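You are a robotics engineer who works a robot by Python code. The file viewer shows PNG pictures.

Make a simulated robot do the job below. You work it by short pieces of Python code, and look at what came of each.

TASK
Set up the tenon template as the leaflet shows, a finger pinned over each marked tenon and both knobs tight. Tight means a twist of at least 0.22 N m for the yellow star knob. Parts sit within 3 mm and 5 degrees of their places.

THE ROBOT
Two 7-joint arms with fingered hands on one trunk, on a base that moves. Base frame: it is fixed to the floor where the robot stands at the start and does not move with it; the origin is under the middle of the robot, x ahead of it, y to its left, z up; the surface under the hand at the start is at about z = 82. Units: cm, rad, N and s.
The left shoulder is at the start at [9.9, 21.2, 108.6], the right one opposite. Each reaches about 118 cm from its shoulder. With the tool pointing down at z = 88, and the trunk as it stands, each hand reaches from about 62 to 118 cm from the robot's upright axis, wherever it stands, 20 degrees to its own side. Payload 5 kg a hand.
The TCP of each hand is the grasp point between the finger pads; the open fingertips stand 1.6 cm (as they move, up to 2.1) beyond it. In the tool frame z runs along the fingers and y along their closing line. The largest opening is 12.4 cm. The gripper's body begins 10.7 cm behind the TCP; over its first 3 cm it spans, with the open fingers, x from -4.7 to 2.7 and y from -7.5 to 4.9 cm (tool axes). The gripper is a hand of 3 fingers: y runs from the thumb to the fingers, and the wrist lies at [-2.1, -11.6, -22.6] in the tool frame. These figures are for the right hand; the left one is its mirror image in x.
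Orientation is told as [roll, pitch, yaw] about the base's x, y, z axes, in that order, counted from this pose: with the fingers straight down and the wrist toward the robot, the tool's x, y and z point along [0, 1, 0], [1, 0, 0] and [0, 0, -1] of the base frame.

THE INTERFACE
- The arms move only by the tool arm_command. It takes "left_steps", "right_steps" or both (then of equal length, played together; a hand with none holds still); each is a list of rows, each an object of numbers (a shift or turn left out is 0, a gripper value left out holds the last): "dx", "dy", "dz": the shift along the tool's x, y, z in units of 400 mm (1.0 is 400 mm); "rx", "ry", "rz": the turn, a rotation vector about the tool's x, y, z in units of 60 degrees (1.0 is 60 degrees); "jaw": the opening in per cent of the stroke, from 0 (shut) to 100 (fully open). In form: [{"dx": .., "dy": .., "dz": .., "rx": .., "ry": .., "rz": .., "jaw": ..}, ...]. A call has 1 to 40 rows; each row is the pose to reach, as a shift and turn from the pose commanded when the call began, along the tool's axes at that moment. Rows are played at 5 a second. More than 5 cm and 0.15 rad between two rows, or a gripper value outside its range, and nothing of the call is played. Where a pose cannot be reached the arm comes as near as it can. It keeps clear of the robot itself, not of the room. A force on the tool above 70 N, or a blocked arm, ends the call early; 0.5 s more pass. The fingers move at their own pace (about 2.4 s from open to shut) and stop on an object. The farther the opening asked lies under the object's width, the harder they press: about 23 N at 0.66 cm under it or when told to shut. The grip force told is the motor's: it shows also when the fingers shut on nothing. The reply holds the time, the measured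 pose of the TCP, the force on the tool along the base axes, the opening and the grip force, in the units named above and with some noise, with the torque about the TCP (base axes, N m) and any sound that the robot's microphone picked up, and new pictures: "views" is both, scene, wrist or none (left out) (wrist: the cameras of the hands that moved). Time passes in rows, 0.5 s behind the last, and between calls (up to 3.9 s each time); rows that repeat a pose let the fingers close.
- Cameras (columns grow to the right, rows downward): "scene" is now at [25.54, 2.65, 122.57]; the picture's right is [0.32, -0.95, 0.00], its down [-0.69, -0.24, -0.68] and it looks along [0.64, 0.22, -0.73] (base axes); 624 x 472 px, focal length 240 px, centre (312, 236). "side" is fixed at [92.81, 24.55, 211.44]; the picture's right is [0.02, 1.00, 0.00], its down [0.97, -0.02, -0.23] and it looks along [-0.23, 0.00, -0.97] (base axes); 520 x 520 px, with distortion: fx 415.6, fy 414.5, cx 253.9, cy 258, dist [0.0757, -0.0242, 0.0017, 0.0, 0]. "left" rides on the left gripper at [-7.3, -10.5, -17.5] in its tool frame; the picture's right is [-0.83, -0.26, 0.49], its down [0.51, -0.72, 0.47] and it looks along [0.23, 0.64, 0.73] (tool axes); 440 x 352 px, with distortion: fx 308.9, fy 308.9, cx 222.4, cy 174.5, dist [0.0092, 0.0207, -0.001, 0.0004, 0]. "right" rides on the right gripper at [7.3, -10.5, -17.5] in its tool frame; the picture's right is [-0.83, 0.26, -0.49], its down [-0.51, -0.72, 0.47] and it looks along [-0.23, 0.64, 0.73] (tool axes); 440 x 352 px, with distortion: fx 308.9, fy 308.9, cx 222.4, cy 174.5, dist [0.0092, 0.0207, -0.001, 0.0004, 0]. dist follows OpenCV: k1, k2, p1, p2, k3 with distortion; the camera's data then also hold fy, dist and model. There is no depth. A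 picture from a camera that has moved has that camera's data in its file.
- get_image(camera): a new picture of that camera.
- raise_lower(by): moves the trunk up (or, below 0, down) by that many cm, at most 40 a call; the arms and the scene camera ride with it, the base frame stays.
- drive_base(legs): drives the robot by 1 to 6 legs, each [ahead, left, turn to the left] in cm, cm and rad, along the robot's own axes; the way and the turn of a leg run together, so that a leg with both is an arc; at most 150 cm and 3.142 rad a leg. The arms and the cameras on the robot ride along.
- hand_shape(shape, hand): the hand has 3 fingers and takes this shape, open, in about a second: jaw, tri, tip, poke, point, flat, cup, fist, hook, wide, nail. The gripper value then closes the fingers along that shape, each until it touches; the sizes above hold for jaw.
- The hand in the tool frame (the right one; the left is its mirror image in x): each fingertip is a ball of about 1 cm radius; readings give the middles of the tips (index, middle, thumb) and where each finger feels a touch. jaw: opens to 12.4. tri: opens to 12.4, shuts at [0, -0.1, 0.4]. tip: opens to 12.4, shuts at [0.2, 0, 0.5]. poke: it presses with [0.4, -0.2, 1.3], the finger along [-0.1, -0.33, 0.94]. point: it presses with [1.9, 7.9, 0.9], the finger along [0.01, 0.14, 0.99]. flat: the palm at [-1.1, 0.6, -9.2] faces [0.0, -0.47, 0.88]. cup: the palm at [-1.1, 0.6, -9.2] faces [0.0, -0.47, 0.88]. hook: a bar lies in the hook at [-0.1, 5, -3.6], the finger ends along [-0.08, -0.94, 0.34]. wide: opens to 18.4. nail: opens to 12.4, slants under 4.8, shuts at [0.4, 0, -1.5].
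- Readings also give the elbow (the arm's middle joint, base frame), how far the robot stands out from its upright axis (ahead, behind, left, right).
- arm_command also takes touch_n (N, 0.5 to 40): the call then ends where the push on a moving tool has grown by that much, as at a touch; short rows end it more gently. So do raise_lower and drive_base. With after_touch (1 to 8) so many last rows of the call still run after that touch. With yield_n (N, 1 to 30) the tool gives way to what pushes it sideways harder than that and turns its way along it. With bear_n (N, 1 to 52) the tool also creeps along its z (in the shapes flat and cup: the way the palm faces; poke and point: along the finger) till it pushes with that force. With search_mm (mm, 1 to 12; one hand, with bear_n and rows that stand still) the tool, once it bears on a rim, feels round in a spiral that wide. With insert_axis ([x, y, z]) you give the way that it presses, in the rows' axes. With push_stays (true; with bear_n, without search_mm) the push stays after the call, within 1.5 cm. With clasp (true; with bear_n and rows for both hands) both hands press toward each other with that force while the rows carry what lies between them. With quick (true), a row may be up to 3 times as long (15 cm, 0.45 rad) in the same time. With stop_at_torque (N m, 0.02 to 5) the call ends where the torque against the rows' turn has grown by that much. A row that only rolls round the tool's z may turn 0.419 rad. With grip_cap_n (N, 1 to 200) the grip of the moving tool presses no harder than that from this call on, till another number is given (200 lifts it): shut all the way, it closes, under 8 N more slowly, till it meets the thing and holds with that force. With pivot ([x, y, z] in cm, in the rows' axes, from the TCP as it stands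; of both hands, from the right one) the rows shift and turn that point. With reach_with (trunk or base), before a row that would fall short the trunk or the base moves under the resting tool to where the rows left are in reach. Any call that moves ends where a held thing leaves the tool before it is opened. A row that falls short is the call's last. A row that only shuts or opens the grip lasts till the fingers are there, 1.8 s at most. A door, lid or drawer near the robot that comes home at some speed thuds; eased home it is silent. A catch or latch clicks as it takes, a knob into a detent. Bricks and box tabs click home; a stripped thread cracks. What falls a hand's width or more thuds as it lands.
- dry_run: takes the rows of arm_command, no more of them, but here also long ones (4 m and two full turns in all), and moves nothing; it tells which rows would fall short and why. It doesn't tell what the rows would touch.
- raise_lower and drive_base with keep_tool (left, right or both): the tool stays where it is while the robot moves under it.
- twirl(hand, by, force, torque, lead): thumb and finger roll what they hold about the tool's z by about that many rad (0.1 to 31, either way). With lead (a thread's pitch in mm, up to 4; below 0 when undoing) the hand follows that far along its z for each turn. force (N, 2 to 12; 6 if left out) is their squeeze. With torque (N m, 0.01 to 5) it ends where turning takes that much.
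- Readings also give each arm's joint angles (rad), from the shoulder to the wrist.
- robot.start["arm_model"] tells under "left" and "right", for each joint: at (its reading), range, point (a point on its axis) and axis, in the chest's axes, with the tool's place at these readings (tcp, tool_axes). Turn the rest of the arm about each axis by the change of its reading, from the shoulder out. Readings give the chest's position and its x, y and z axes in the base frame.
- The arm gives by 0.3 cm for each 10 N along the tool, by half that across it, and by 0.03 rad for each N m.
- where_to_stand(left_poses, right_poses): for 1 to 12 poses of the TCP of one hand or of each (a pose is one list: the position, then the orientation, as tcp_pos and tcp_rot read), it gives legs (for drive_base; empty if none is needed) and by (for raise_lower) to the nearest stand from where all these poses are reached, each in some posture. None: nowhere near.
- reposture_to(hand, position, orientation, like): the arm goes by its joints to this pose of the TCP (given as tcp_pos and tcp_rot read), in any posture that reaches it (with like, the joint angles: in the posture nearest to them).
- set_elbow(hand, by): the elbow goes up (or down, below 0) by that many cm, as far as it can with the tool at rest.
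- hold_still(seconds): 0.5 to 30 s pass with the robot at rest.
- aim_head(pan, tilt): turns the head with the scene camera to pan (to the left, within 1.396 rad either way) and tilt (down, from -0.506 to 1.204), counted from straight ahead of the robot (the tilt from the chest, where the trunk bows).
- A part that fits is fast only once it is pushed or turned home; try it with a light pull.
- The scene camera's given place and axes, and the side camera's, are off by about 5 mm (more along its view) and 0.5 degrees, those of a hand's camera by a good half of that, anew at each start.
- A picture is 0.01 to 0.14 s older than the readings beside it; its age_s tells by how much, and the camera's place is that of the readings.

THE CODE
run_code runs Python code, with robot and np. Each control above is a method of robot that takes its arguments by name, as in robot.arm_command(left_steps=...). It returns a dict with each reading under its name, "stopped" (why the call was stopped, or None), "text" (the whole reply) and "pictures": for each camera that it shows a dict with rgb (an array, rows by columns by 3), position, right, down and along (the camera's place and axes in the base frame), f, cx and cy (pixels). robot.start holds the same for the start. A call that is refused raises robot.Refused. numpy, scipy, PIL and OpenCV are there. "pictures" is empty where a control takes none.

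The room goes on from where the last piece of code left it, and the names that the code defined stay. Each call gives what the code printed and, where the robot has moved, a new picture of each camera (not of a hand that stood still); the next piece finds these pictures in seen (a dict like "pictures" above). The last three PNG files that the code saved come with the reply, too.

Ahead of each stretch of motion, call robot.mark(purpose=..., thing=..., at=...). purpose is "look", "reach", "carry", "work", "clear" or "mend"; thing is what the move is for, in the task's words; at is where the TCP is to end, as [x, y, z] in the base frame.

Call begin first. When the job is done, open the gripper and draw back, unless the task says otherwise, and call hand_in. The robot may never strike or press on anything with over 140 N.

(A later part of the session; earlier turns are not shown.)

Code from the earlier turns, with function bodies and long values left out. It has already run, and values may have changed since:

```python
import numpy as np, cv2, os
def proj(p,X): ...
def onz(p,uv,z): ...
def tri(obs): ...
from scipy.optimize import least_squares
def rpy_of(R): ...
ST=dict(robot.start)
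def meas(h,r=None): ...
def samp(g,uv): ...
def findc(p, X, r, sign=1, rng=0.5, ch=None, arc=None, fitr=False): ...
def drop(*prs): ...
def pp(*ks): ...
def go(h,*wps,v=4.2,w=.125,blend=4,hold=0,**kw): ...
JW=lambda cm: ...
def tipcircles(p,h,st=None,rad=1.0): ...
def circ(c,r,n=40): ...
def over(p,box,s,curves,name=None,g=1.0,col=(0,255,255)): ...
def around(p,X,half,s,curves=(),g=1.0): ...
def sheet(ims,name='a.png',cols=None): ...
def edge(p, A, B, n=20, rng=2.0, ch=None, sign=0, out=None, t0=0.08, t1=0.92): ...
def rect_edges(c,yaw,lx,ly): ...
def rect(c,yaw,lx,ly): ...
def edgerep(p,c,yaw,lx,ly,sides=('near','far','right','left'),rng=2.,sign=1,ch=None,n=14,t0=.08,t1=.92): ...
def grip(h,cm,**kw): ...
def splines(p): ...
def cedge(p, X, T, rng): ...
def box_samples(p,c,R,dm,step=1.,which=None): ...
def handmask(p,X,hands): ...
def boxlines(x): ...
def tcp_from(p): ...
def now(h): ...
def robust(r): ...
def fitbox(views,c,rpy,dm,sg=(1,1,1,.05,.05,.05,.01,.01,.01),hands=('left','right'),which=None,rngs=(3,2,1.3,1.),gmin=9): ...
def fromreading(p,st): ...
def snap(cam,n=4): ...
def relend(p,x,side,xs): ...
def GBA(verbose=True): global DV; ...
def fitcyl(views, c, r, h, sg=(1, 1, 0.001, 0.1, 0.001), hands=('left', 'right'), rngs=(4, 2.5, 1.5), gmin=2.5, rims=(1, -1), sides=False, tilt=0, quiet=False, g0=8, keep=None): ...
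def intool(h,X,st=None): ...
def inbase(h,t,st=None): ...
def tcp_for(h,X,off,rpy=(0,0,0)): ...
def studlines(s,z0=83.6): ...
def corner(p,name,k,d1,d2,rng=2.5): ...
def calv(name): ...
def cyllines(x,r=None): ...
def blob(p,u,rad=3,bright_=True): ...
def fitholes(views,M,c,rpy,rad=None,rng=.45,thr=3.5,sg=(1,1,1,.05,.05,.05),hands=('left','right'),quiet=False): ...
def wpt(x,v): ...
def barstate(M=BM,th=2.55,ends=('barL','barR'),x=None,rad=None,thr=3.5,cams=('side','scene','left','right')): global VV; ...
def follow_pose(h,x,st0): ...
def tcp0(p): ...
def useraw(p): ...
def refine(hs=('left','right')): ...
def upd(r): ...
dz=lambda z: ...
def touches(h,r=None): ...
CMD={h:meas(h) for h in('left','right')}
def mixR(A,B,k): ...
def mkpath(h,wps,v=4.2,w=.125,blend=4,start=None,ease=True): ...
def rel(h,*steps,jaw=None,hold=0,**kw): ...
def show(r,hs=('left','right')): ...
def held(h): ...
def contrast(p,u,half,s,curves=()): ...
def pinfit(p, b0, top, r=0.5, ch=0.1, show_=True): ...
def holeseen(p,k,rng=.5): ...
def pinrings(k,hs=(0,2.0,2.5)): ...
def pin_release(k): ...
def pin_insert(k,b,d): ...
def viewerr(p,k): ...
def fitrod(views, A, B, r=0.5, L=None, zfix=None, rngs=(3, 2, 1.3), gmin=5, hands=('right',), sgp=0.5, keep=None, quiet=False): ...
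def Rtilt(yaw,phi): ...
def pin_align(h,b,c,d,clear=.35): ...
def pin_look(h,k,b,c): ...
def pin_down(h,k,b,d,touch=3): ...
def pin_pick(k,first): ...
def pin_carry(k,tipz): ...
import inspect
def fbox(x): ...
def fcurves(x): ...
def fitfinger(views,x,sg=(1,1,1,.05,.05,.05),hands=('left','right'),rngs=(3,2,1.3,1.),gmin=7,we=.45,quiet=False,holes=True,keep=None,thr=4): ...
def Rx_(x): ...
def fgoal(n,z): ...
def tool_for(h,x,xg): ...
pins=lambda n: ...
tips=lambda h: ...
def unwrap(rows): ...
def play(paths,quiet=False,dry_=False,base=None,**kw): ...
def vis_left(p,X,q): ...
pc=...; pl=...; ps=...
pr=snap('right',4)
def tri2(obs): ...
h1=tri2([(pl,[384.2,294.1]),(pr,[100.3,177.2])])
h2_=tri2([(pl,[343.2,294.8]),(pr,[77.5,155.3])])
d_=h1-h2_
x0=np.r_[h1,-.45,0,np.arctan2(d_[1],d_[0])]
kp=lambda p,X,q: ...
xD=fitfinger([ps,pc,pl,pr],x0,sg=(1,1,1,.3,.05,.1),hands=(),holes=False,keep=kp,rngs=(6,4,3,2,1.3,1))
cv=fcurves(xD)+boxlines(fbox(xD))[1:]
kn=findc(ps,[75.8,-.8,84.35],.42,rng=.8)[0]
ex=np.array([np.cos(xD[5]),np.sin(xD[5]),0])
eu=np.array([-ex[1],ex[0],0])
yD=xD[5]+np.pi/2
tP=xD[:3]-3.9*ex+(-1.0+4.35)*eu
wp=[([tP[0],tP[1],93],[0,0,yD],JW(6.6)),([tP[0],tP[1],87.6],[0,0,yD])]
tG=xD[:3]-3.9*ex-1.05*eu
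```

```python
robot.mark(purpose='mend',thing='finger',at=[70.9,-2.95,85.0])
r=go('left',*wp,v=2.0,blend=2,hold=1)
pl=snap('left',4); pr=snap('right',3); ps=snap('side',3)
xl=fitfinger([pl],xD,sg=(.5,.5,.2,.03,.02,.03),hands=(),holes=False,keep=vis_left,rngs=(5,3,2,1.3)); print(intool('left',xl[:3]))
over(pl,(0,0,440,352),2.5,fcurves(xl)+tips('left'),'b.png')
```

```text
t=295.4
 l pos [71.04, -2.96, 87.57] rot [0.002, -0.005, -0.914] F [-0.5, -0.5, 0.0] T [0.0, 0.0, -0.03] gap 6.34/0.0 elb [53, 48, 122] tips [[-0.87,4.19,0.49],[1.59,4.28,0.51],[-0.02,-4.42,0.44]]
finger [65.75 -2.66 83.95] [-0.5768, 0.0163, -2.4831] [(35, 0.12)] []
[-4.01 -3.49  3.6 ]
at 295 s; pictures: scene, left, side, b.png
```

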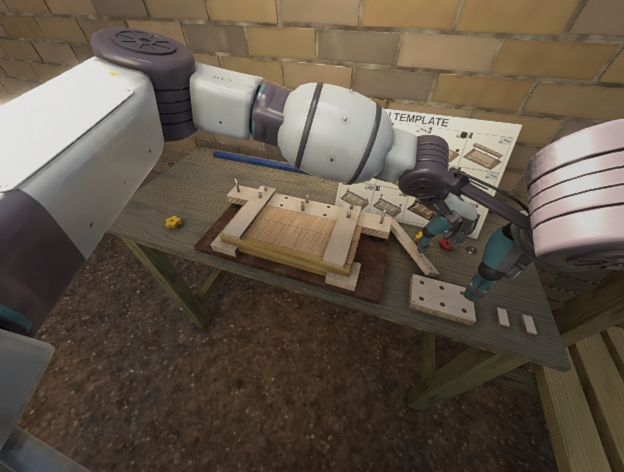

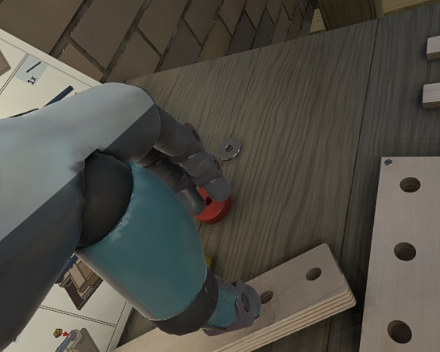

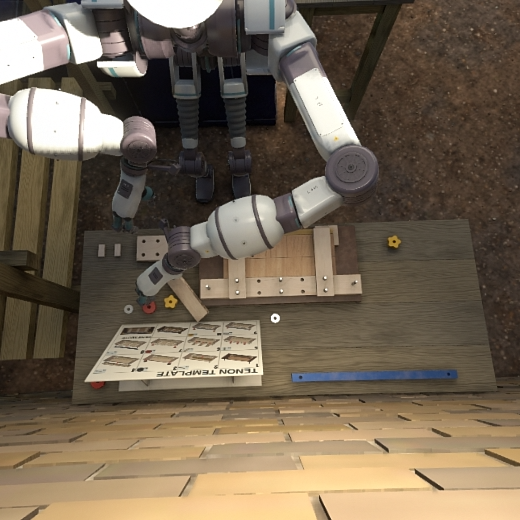

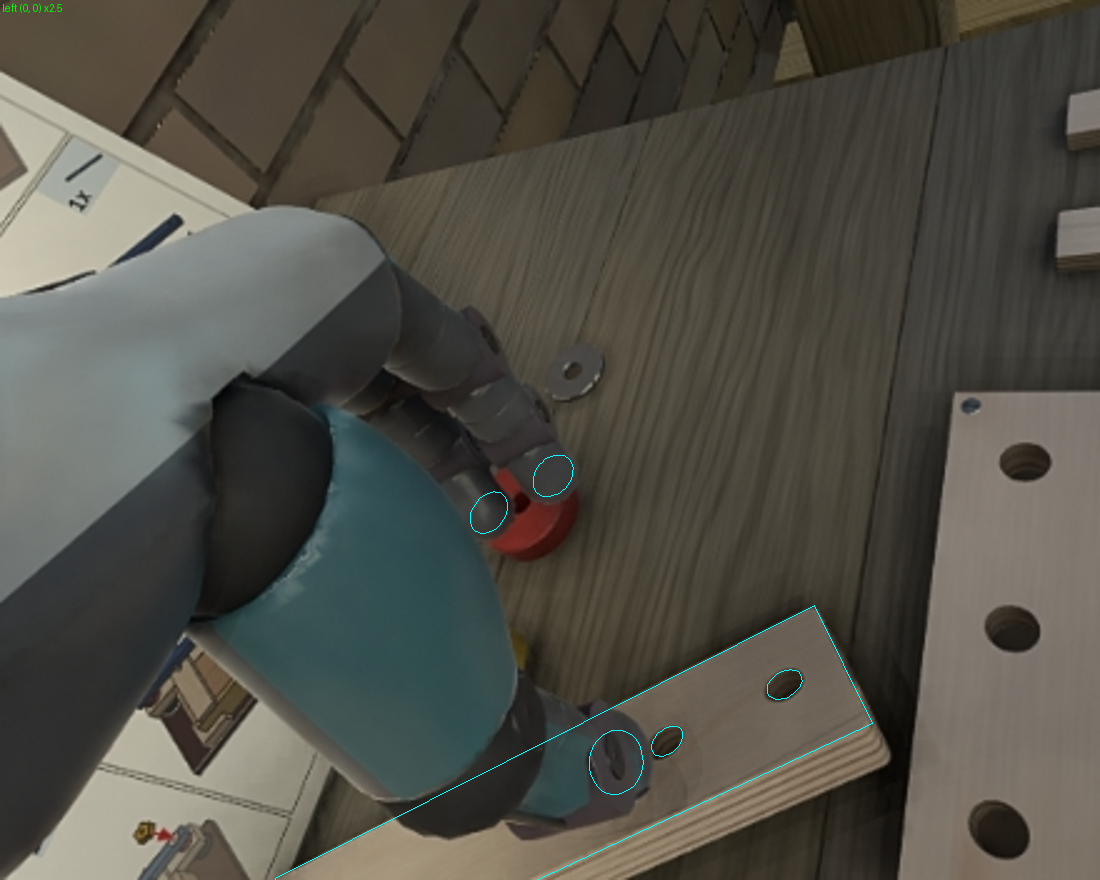

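```python
r=rel('left',*[(0,0,-z) for z in (.6,1.1,1.5,1.85,2.15,2.4,2.6,2.8,3.0)],touch_n=3)
pl=snap('left',4); pr=snap('right',3); ps=snap('side',4); pc=snap('scene',3)
sheet([around(ps,[73,3,84],(36,40),9),around(pc,[73,3,84],(40,40),9),over(pl,(190,150,440,352),3,[]),over(pr,(0,40,180,220),4,[])],cols=2)
```

```text
t=297.4 STOP: stopped in row 7 (left hand): the force on the tool changed by as much
 l pos [70.93, -3.07, 85.5] rot [0.002, -0.005, -0.914] F [-0.2, -0.3, 0.5] T [0.05, 0.03, -0.01] gap 6.39/0.0 elb [53, 48, 121] tips [[-0.87,4.19,0.49],[1.59,4.28,0.51],[-0.02,-4.42,0.44]]
  | left_touch: [-, -, [0.71, -4.84, 1.43]]
at 297 s; pictures: scene, left, side, a.png
```

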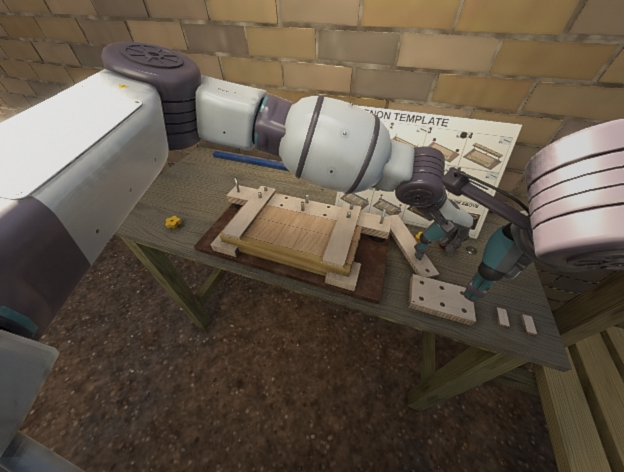

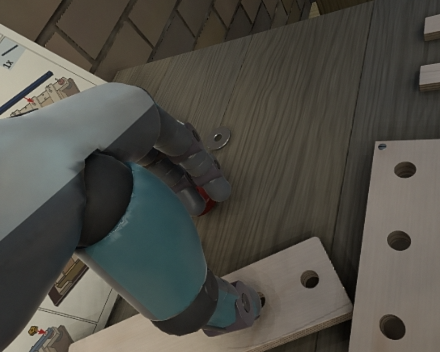

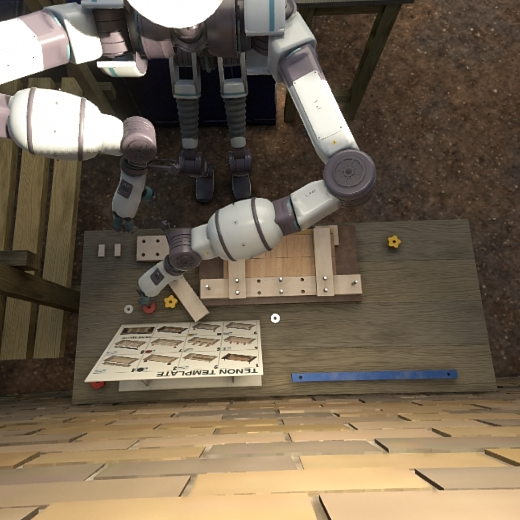

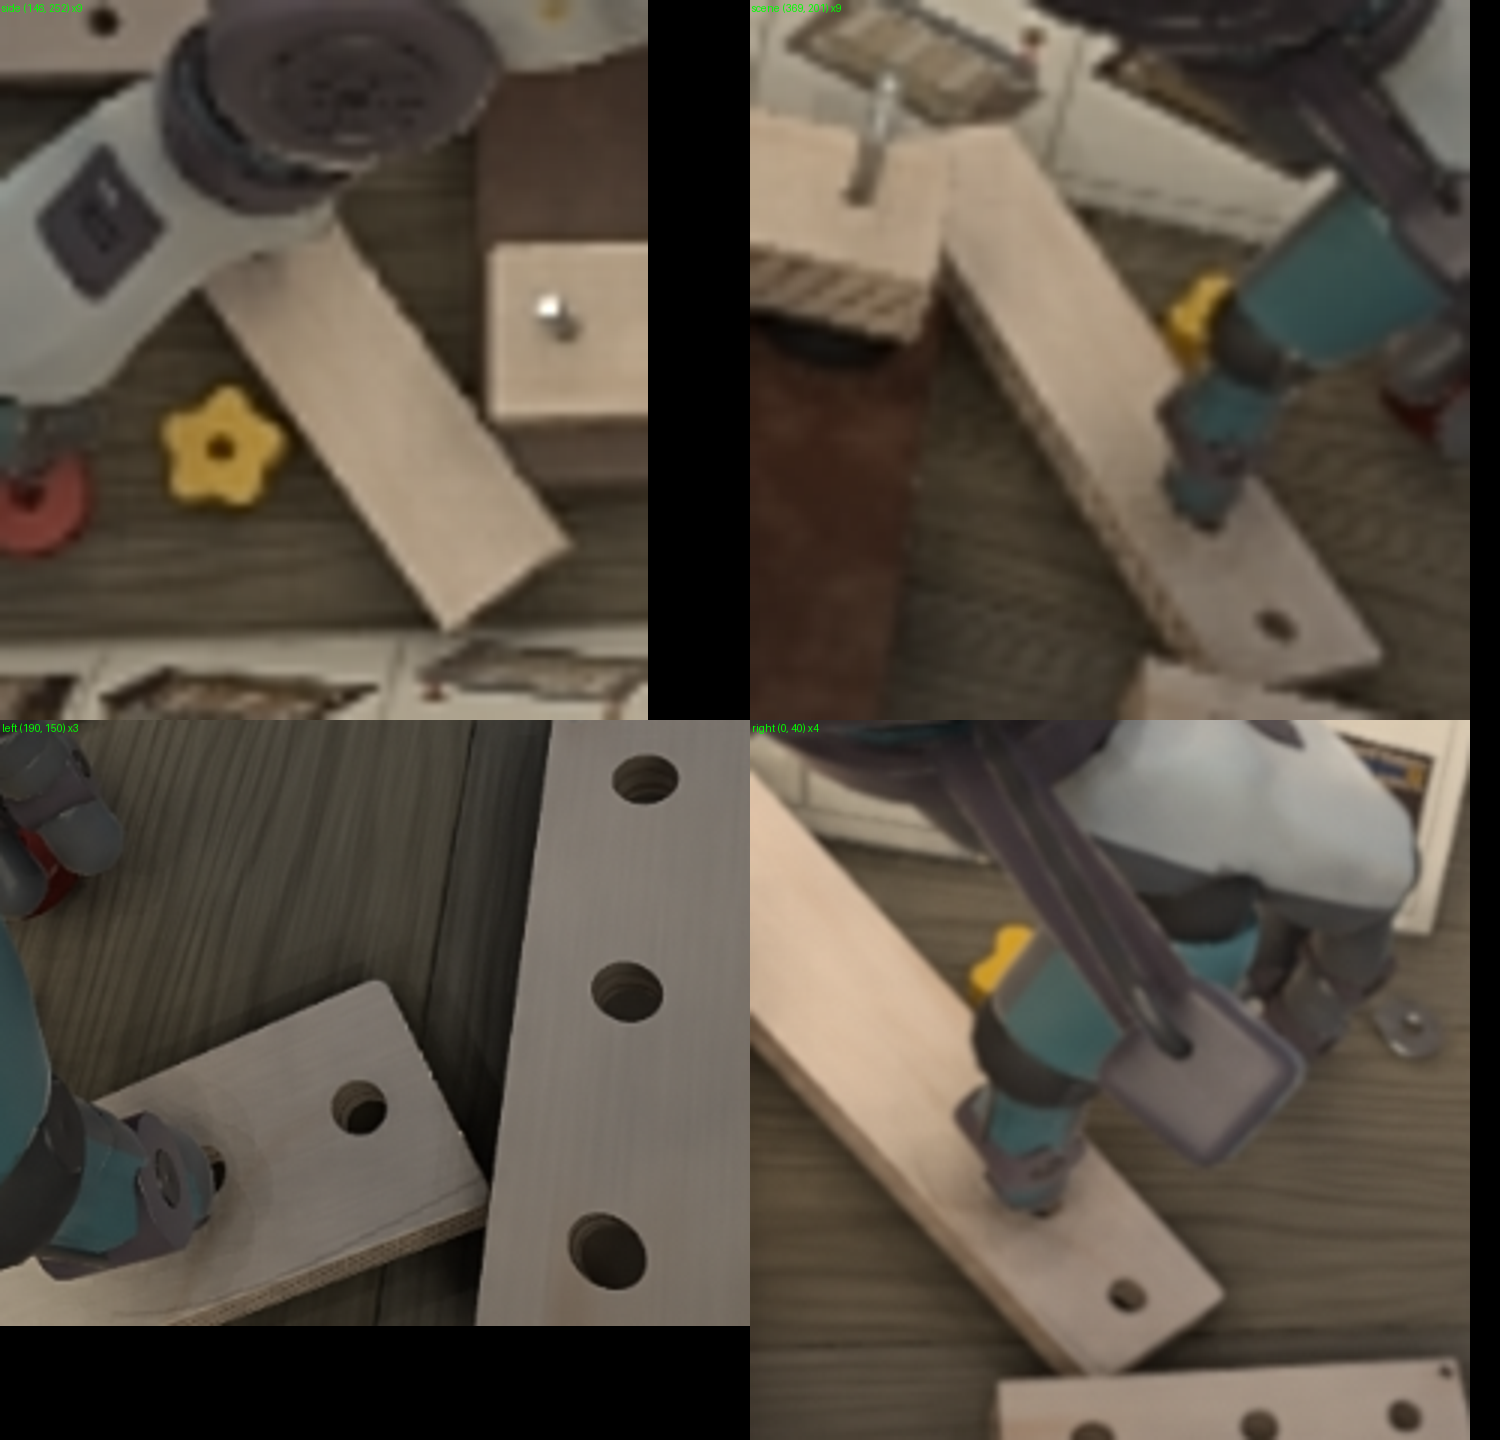

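```python
h1=tri2([(pl,[309.3,279]),(pr,[94,183.6])]); print(h1)
kp=lambda p,X,q: (X[:,0]>72.5) if p['cam']=='side' else ((X[:,0]<78)&((X[:,0]<67.5)|(q[:,1]<0))) if p['cam']=='scene' else (proj(p,X)[:,0]>262)|(proj(p,X)[:,1]>338) if p['cam']=='left' else ((X[:,0]<67.5)|(q[:,1]<0))
xD=fitfinger([ps,pc,pl,pr],np.r_[h1,-.08,.1,-2.46],sg=(1,1,1,.3,.05,.1),hands=(),holes=True,keep=kp,rngs=(5,4,3,2,1.3,1),thr=6)
print(np.concatenate(boxlines(fbox(xD))).round(2))
cv=fcurves(xD)+boxlines(fbox(xD))[1:]
sheet([around(ps,[73,3,84],(36,40),9,cv),around(pc,[73,3,84],(40,40),9,cv),over(pl,(190,150,440,352),3,cv),over(pr,(0,40,180,220),4,cv)],cols=2)
```

```text
[65.52 -2.17 82.81]
finger [65.43 -2.15 82.96] [-0.0388, 0.1275, -2.4982] [(41, 0.2), (43, 0.11), (21, 0.59), (37, 0.29)] []
[[79.16 11.26 85.49]
 [82.18  7.28 85.3 ]
 [65.67 -5.1  82.66]
 [62.65 -1.11 82.85]
 [79.16 11.26 85.49]
 [79.25 11.39 84.31]
 [82.27  7.41 84.11]
 [65.76 -4.97 81.47]
 [62.75 -0.99 81.66]
 [79.25 11.39 84.31]]
at 297 s; pictures: a.png
```

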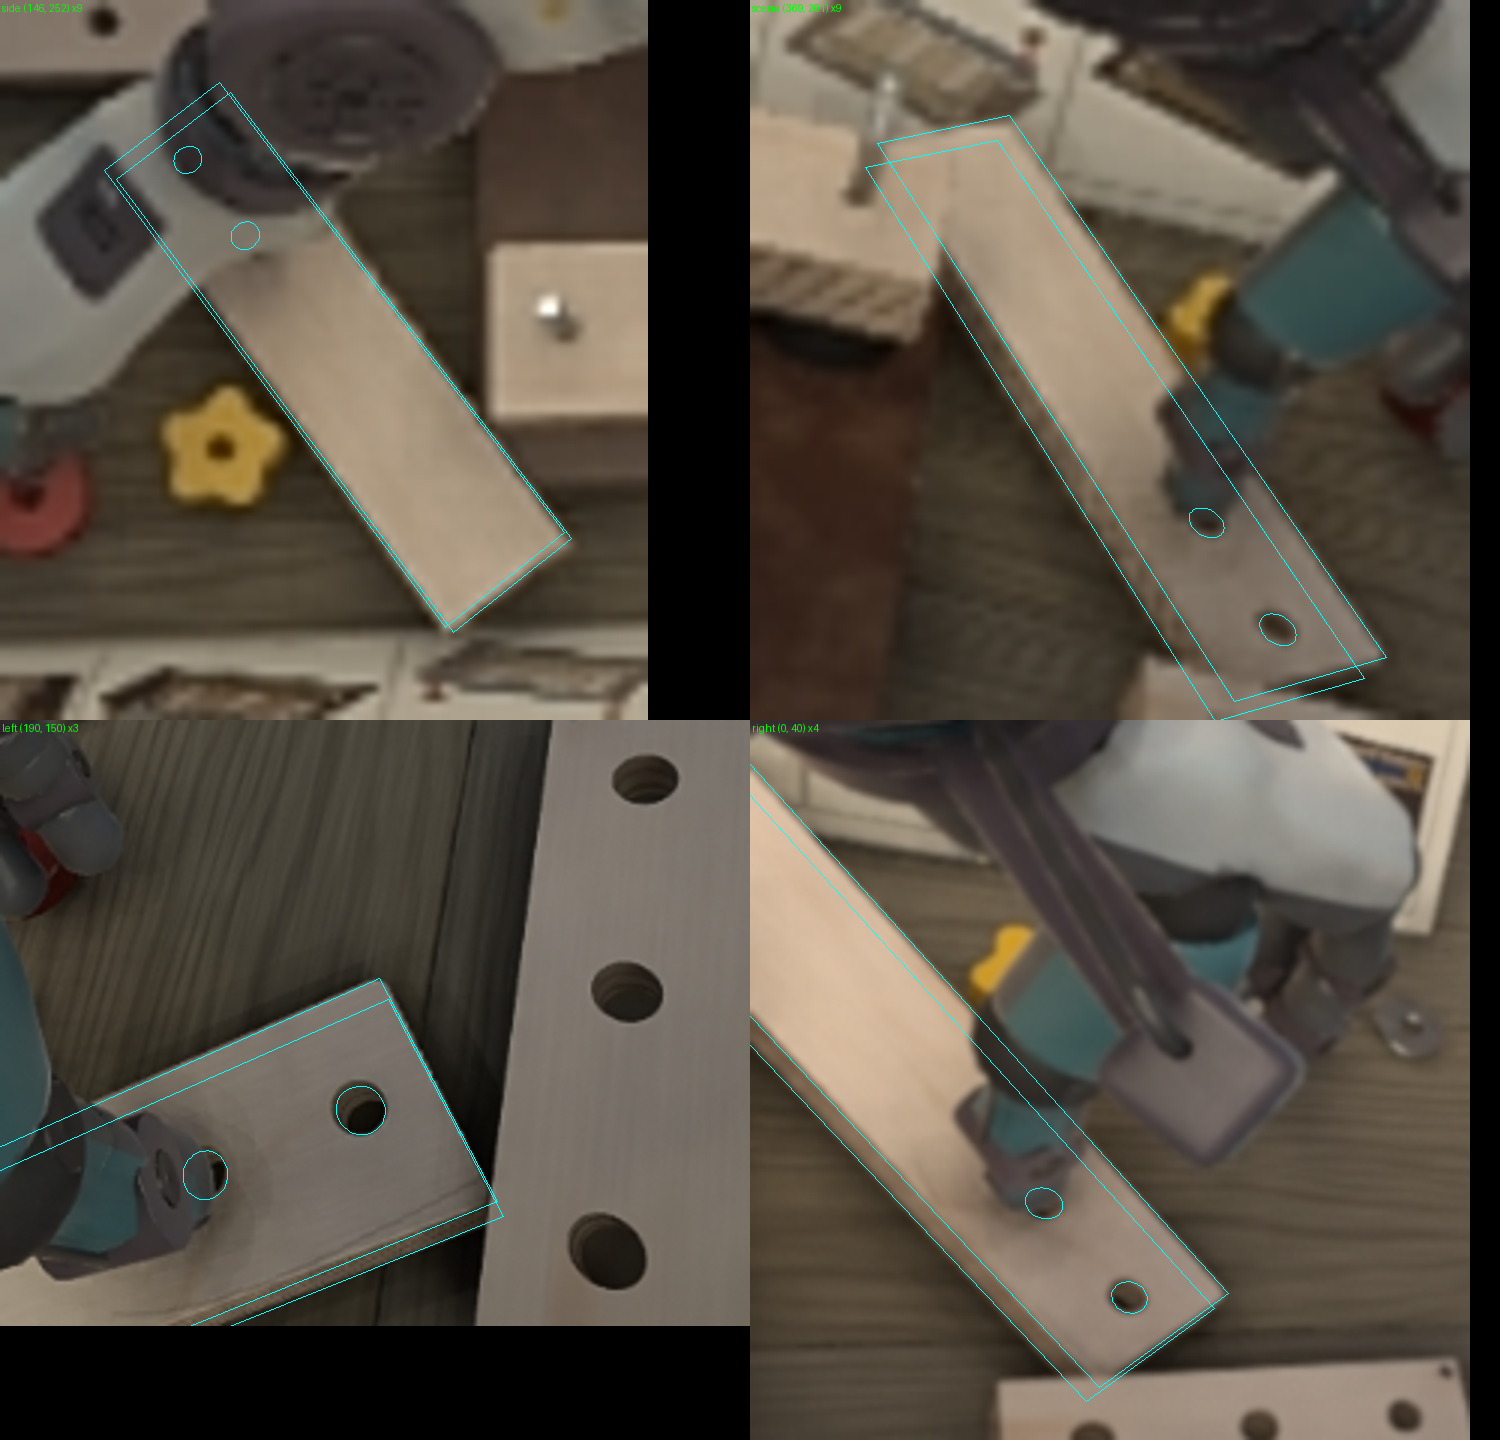

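```python
xD2=np.array([65.45,-2.15,83.42,0,.108,-2.495]); Rp=Rx_(xD2); Rg=Rp@np.diag([-1,1,-1.]); eg=rpy_of(Rg)
tG=wpt(xD2,[-3.8,.1,-.1]); print(tG,eg)
robot.mark(purpose='mend',thing='finger',at=tG.round(1).tolist())
p0=CMD['left'][0]
r=go('left',([p0[0],p0[1],86.6],[0,0,yD]),(tG+Rp[:,2]*2.9,eg),(tG+Rp[:,2]*2.0,eg),v=1.6,w=.06,blend=.8,hold=1)
pl=snap('left',4); ps=snap('side',3)
xl=fitfinger([pl],xD2-[0,0,.15,0,0,0],sg=(.5,.5,.15,.02,.01,.03),hands=(),keep=vis_left,rngs=(5,3,2,1.3)); print(intool('left',wpt(xl,[-3.8,0,0])))
over(pl,(0,0,440,352),2.5,fcurves(xl)+tips('left'),'b.png')
```

```text
[68.53  0.05 83.73] [ 0.11  0.   -0.92]
t=299.1
 l pos [68.32, 0.05, 85.83] rot [0.102, 0.006, -0.921] F [-0.1, -0.5, 0.7] T [0.0, 0.03, 0.03] gap 6.39/0.0 elb [52, 50, 122] tips [[-0.87,4.19,0.49],[1.59,4.28,0.51],[-0.02,-4.42,0.44]]
finger [65.49 -2.2  83.19] [-0.0192, 0.1071, -2.5155] [(37, 0.63)] []
[-0.06  0.19  2.24]
at 299 s; pictures: scene, left, side, b.png
```

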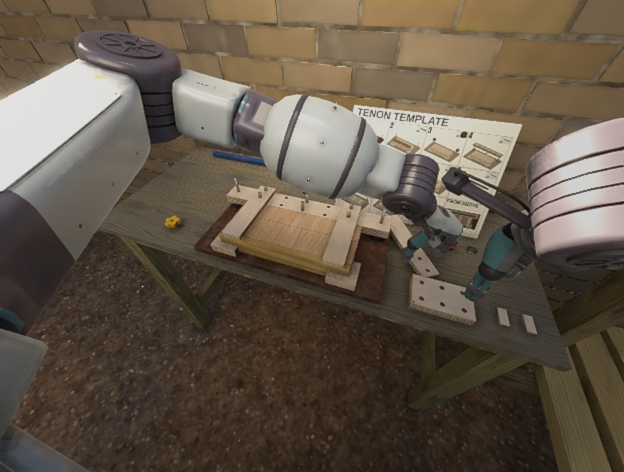

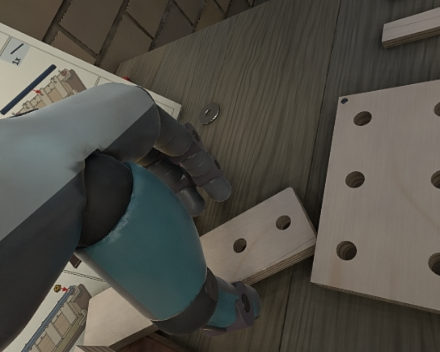

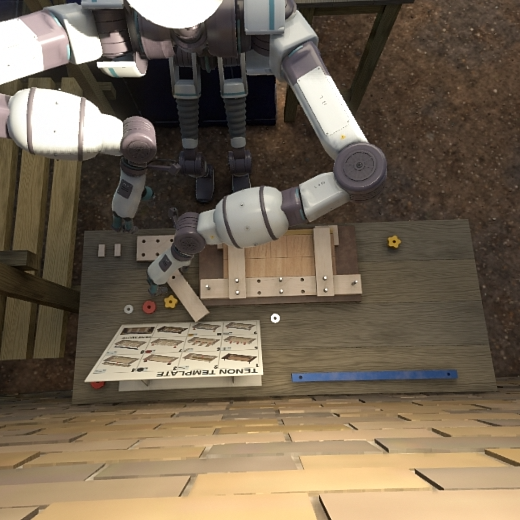

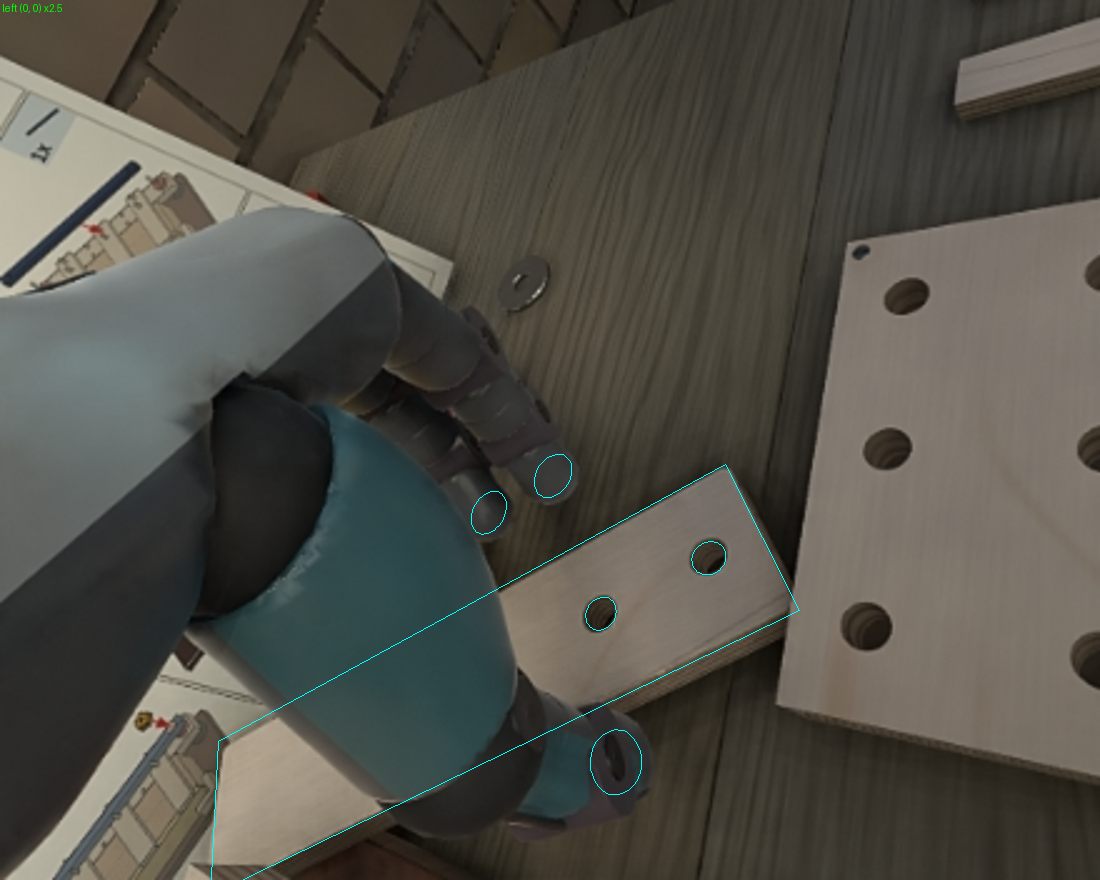

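```python
R=meas('left')[1]
r=rel('left',*[np.r_[R@np.array([0,.3*k,z]),0,0,-.015*k] for k,z in ((.8,.4),(1,.9),(1,1.3),(1,1.6),(1,1.85),(1,2.05),(1,2.25),(1,2.45))],touch_n=3)
if meas('left')[0][2]<84.0:
    r=rel('left',(0,0,.05),jaw=0,hold=6,grip_cap_n=200)
pl=snap('left',4); xl2=fitfinger([pl],xl,sg=(.5,.5,.15,.02,.01,.03),hands=(),keep=vis_left); print(intool('left',xl2[:3]))
over(pl,(0,0,440,352),2.5,fcurves(xl2)+tips('left'),'b.png')
```

```text
t=301.2 STOP: stopped in row 8 (left hand): the force on the tool changed by as much
 l pos [68.73, -0.04, 83.77] rot [0.107, 0.003, -0.934] F [1.0, -0.6, -0.2] T [-0.02, 0.0, -0.02] gap 6.4/0.1 elb [53, 50, 120] tips [[-0.86,4.3,0.5],[1.59,4.28,0.51],[-0.02,-4.42,0.44]]
  | left_touch: [[-1.41, 4.53, 1.64], -, -]
t=303.3
 l pos [68.64, -0.06, 83.81] rot [0.107, 0.004, -0.934] F [0.1, 1.1, 0.3] T [0.01, 0.0, 0.01] gap 4.38/22.9 elb [52, 51, 120] tips [[-0.82,3.09,0.49],[1.55,3.15,0.38],[0.02,-3.34,0.32]]
  | left_mean force: [0.11, -0.16, -0.05] | left_touch: [[-0.8, 2.46, 0.41], [1.51, 2.43, 0.41], [0.0, -2.62, 0.35]]
finger [65.64 -2.15 83.14] [-0.0207, 0.1032, -2.5266] [(28, 0.55)] []
[-3.7  -0.1   0.28]
at 303 s; pictures: scene, left, side, b.png
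```

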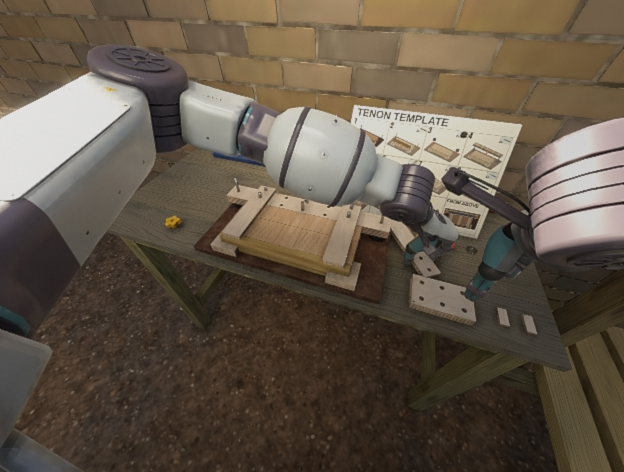

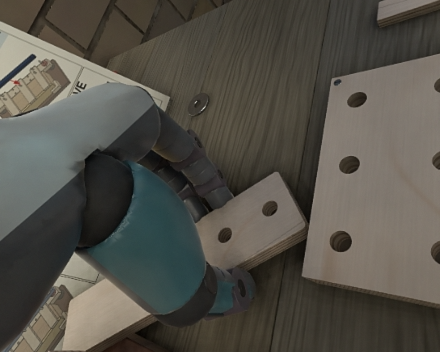

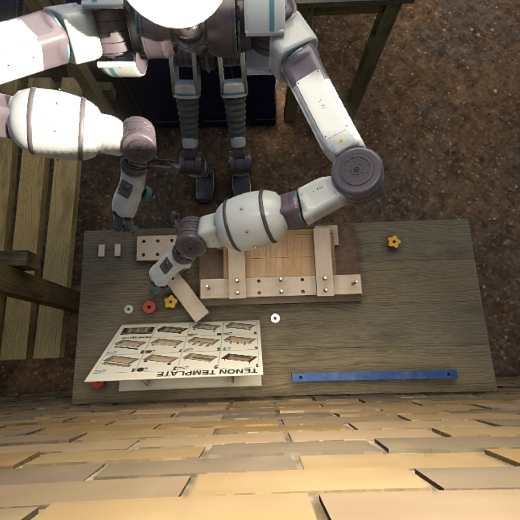

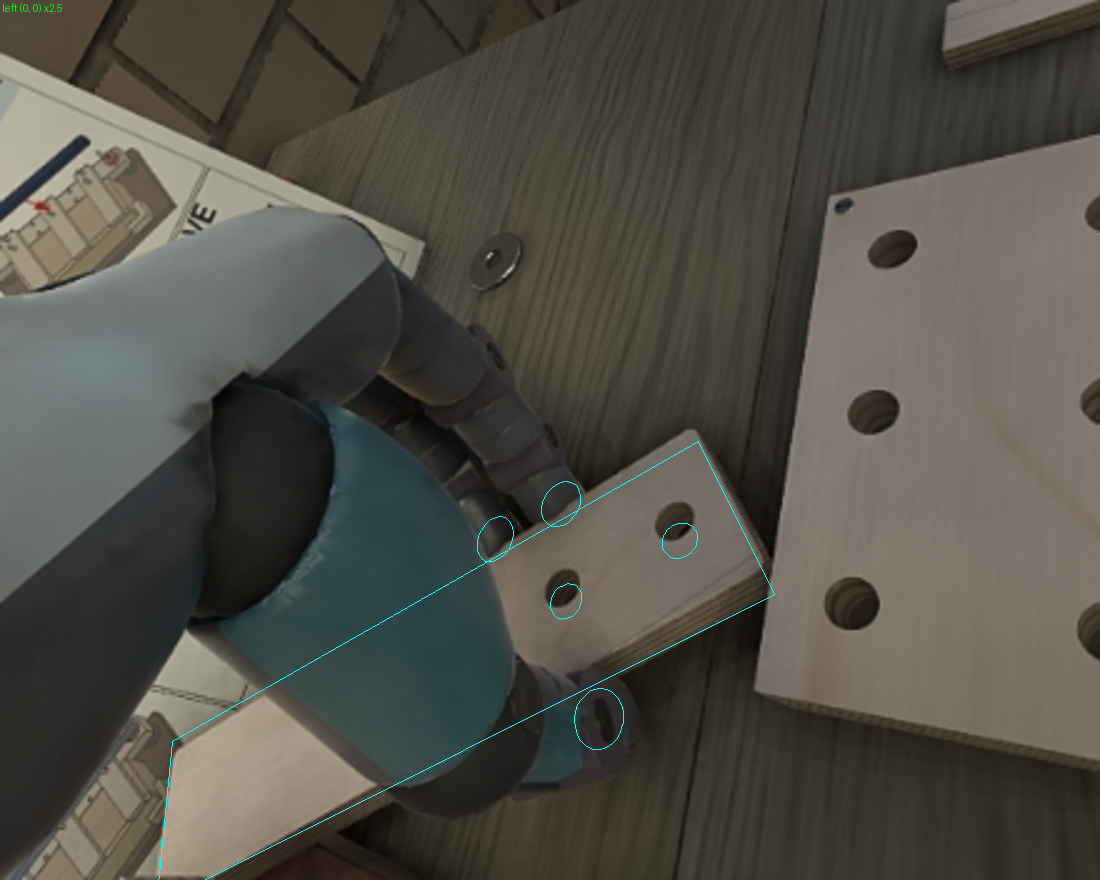

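```python
ps=snap('side',5); pc=snap('scene',5); pr=snap('right',4)
def fitpts(obs,x,sg=(1,1,1,.2,.2,.2)):
    x0=np.array(x,float)
    fn=lambda x:np.concatenate([(proj(p,wpt(x,v))[0]-np.array(u))/s for p,v,u,s in obs]+[(x-x0)/np.array(sg)])
    o=least_squares(fn,x0); print(o.x.round(3),fn(o.x)[:-6].round(1)); return o.x
sheet([over(pl,(190,150,340,300),6,[]),over(pl,(40,250,190,352),6,[]),around(ps,[75,4,84],(32,32),12),around(pc,[70,1,84],(32,32),12)],cols=2)
```

```text
at 303 s; pictures: a.png
```

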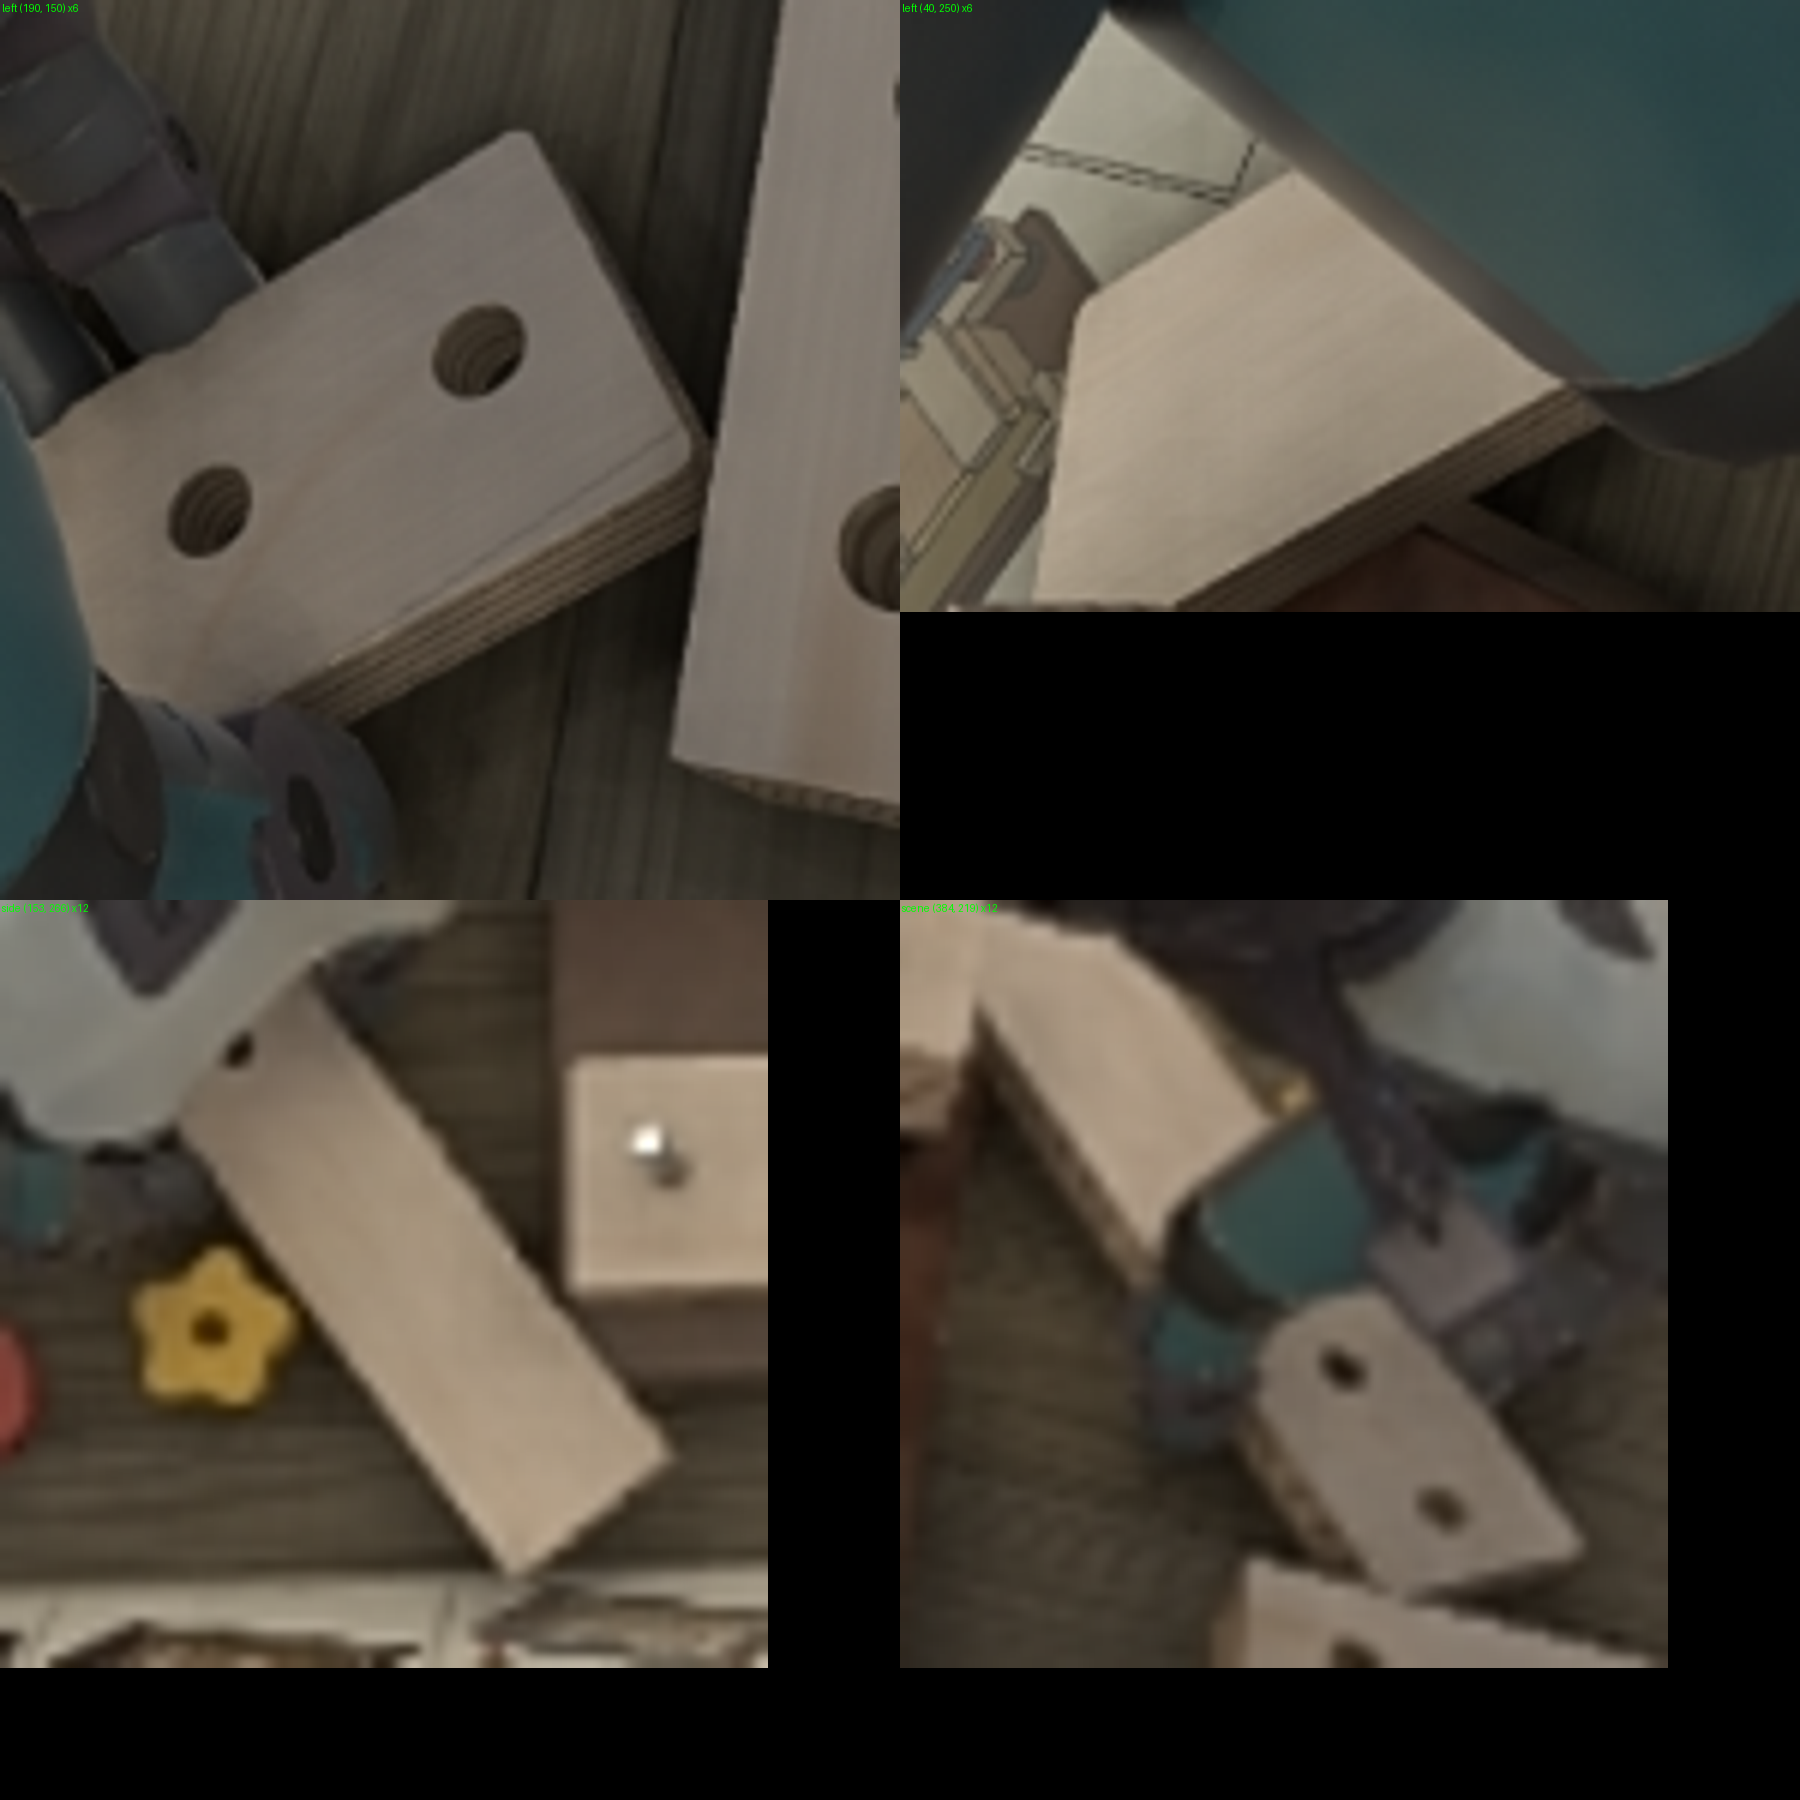

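```python
obsL=[(pl,[0,0,0],[269.5,208.0],.4),(pl,[-3.6,0,0],[224.5,234.7],.4),(pl,[1.6,2.5,0],[277,169.8],.7),(pl,[1.6,-2.5,0],[306.2,225.3],.7),(pl,[-19.2,2.5,0],[69.3,300],.7)]
obsF=[(pc,[0,0,0],[428.6,269.25],.3),(pc,[-3.6,0,0],[420.4,257.5],.3),(ps,[-19.2,2.5,0],[195.4,322.2],.4),(ps,[-19.2,-2.5,0],[208.9,311.75],.4)]
xa=fitpts(obsL,xl); print('left only',intool('left',xa[:3]))
xa=fitfinger([pl],xa,sg=(.5,.5,.5,.1,.05,.05),hands=(),keep=vis_left,rngs=(2,1.5,1)); print(intool('left',xa[:3]),intool('left',wpt(xa,[-3.8,2.5,0])),intool('left',wpt(xa,[-3.8,-2.5,0])))
xb_=fitpts(obsL+obsF,xl); print('all',intool('left',xb_[:3]),intool('left',wpt(xb_,[-3.8,2.5,0])),intool('left',wpt(xb_,[-3.8,-2.5,0])))
over(pl,(0,0,440,352),3,fcurves(xa)+boxlines(fbox(xa))[1:],'b.png')
```

```text
[65.66 -2.55 83.55 -0.11  0.09 -2.49] [-0.5 -0.2 -0.1 -0.3  0.1  0.5  0.7  0.3  0.1  0.1]
left only [-3.88  0.23 -0.15]
finger [65.68 -2.55 83.52] [-0.1035, 0.091, -2.4899] [(35, 0.17)] []
[-3.86  0.25 -0.12] [-0.03  2.68  0.19] [-0.1  -2.3  -0.31]
[65.83 -2.6  83.28 -0.08  0.1  -2.48] [-0.8  0.9  1.3  0.6 -1.4  1.2  0.7  0.9  0.3  1.4  3.4 -1.3  2.7 -0.6 -1.6  0.1 -3.1 -0.8]
all [-3.81  0.37  0.13] [0.05 2.77 0.37] [-0.07 -2.21 -0.03]
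at 303 s; pictures: b.png
```

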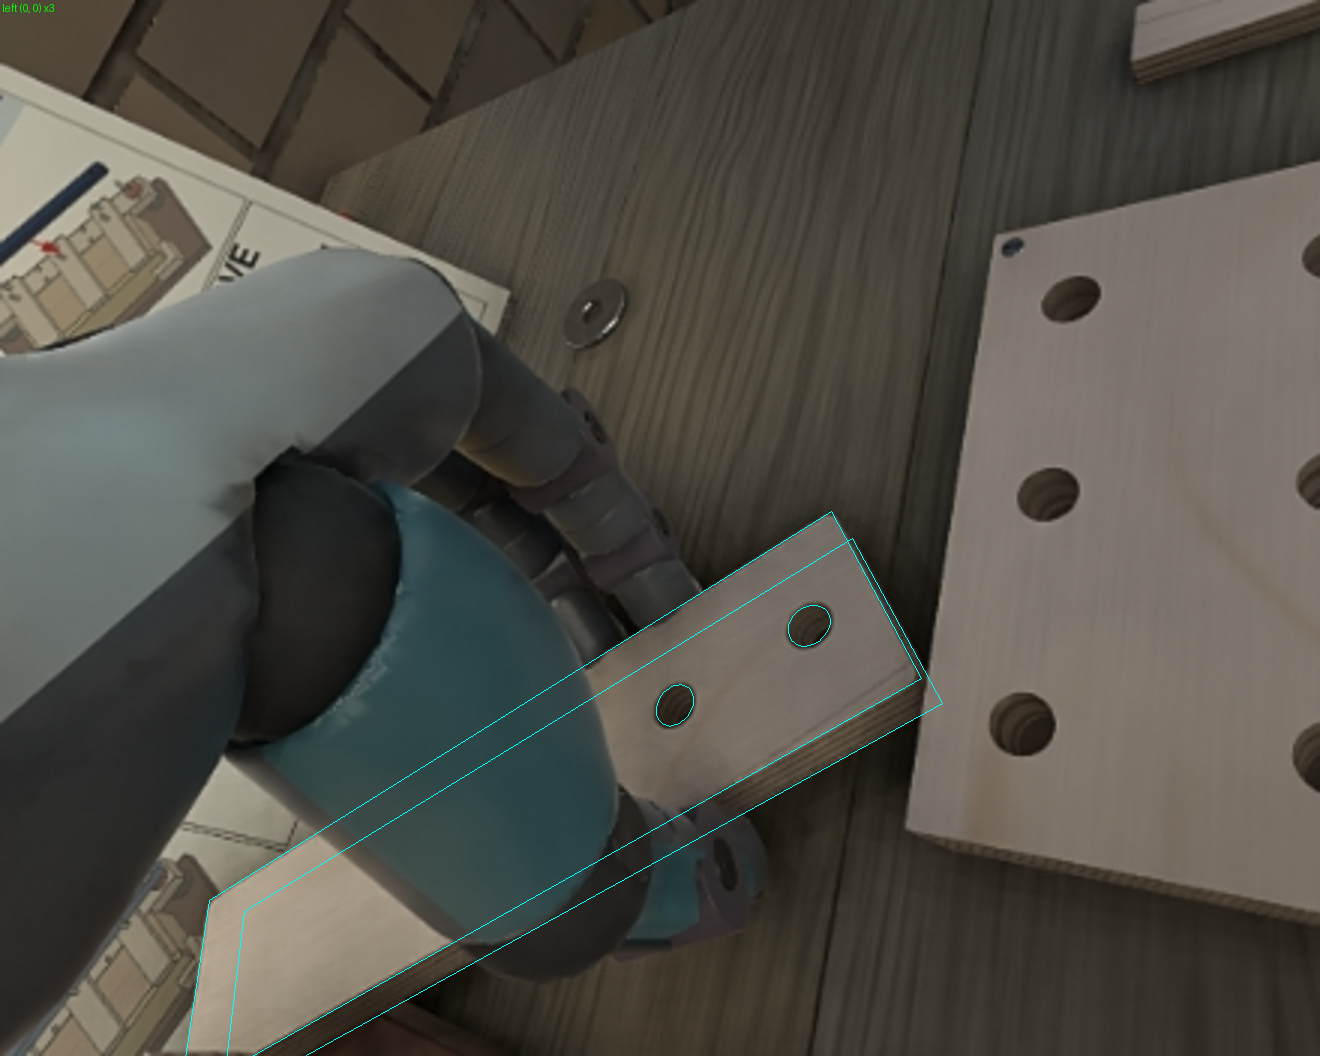

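```python
robot.mark(purpose='carry',thing='finger',at=[70.6,33.2,90.2])
st0=dict(ST)
r=rel('left',(0,-.12,.5),(0,-.4,1.2),(0,-.8,2.1),(-.2,-1.3,3.2),(-.6,-1.8,4.4))
pl=snap('left',4); ps=snap('side',5); pc=snap('scene',5)
x=fitfinger([pl],follow_pose('left',xa,st0),sg=(.5,.5,.5,.1,.05,.05),hands=(),keep=vis_left,rngs=(4,3,2,1.5,1)); print(intool('left',x[:3]),intool('left',wpt(x,[-3.8,2.5,0])),intool('left',wpt(x,[-3.8,-2.5,0])),intool('left',wpt(x,[-19.2,0,0])))
over(pl,(0,0,440,352),3,fcurves(x)+boxlines(fbox(x))[1:],'b.png')
```

```text
t=304.9
 l pos [68.1, -1.82, 88.36] rot [0.107, 0.003, -0.933] F [-0.1, -0.5, -1.2] T [-0.02, 0.03, 0.02] gap 4.4/23.1 elb [53, 49, 123] tips [[-0.82,3.09,0.49],[1.55,3.15,0.38],[0.02,-3.34,0.32]]
  | left_touch: [[-0.8, 2.53, 0.42], [1.46, 2.47, 0.35], [0.08, -2.65, 0.39]]
finger [65.22 -4.34 88.  ] [-0.0737, 0.0754, -2.4898] [(40, 0.13)] []
[-3.84  0.31 -0.05] [-0.01  2.75  0.25] [-0.07 -2.24 -0.11] [15.35  0.04  0.55]
at 305 s; pictures: scene, left, side, b.png
```

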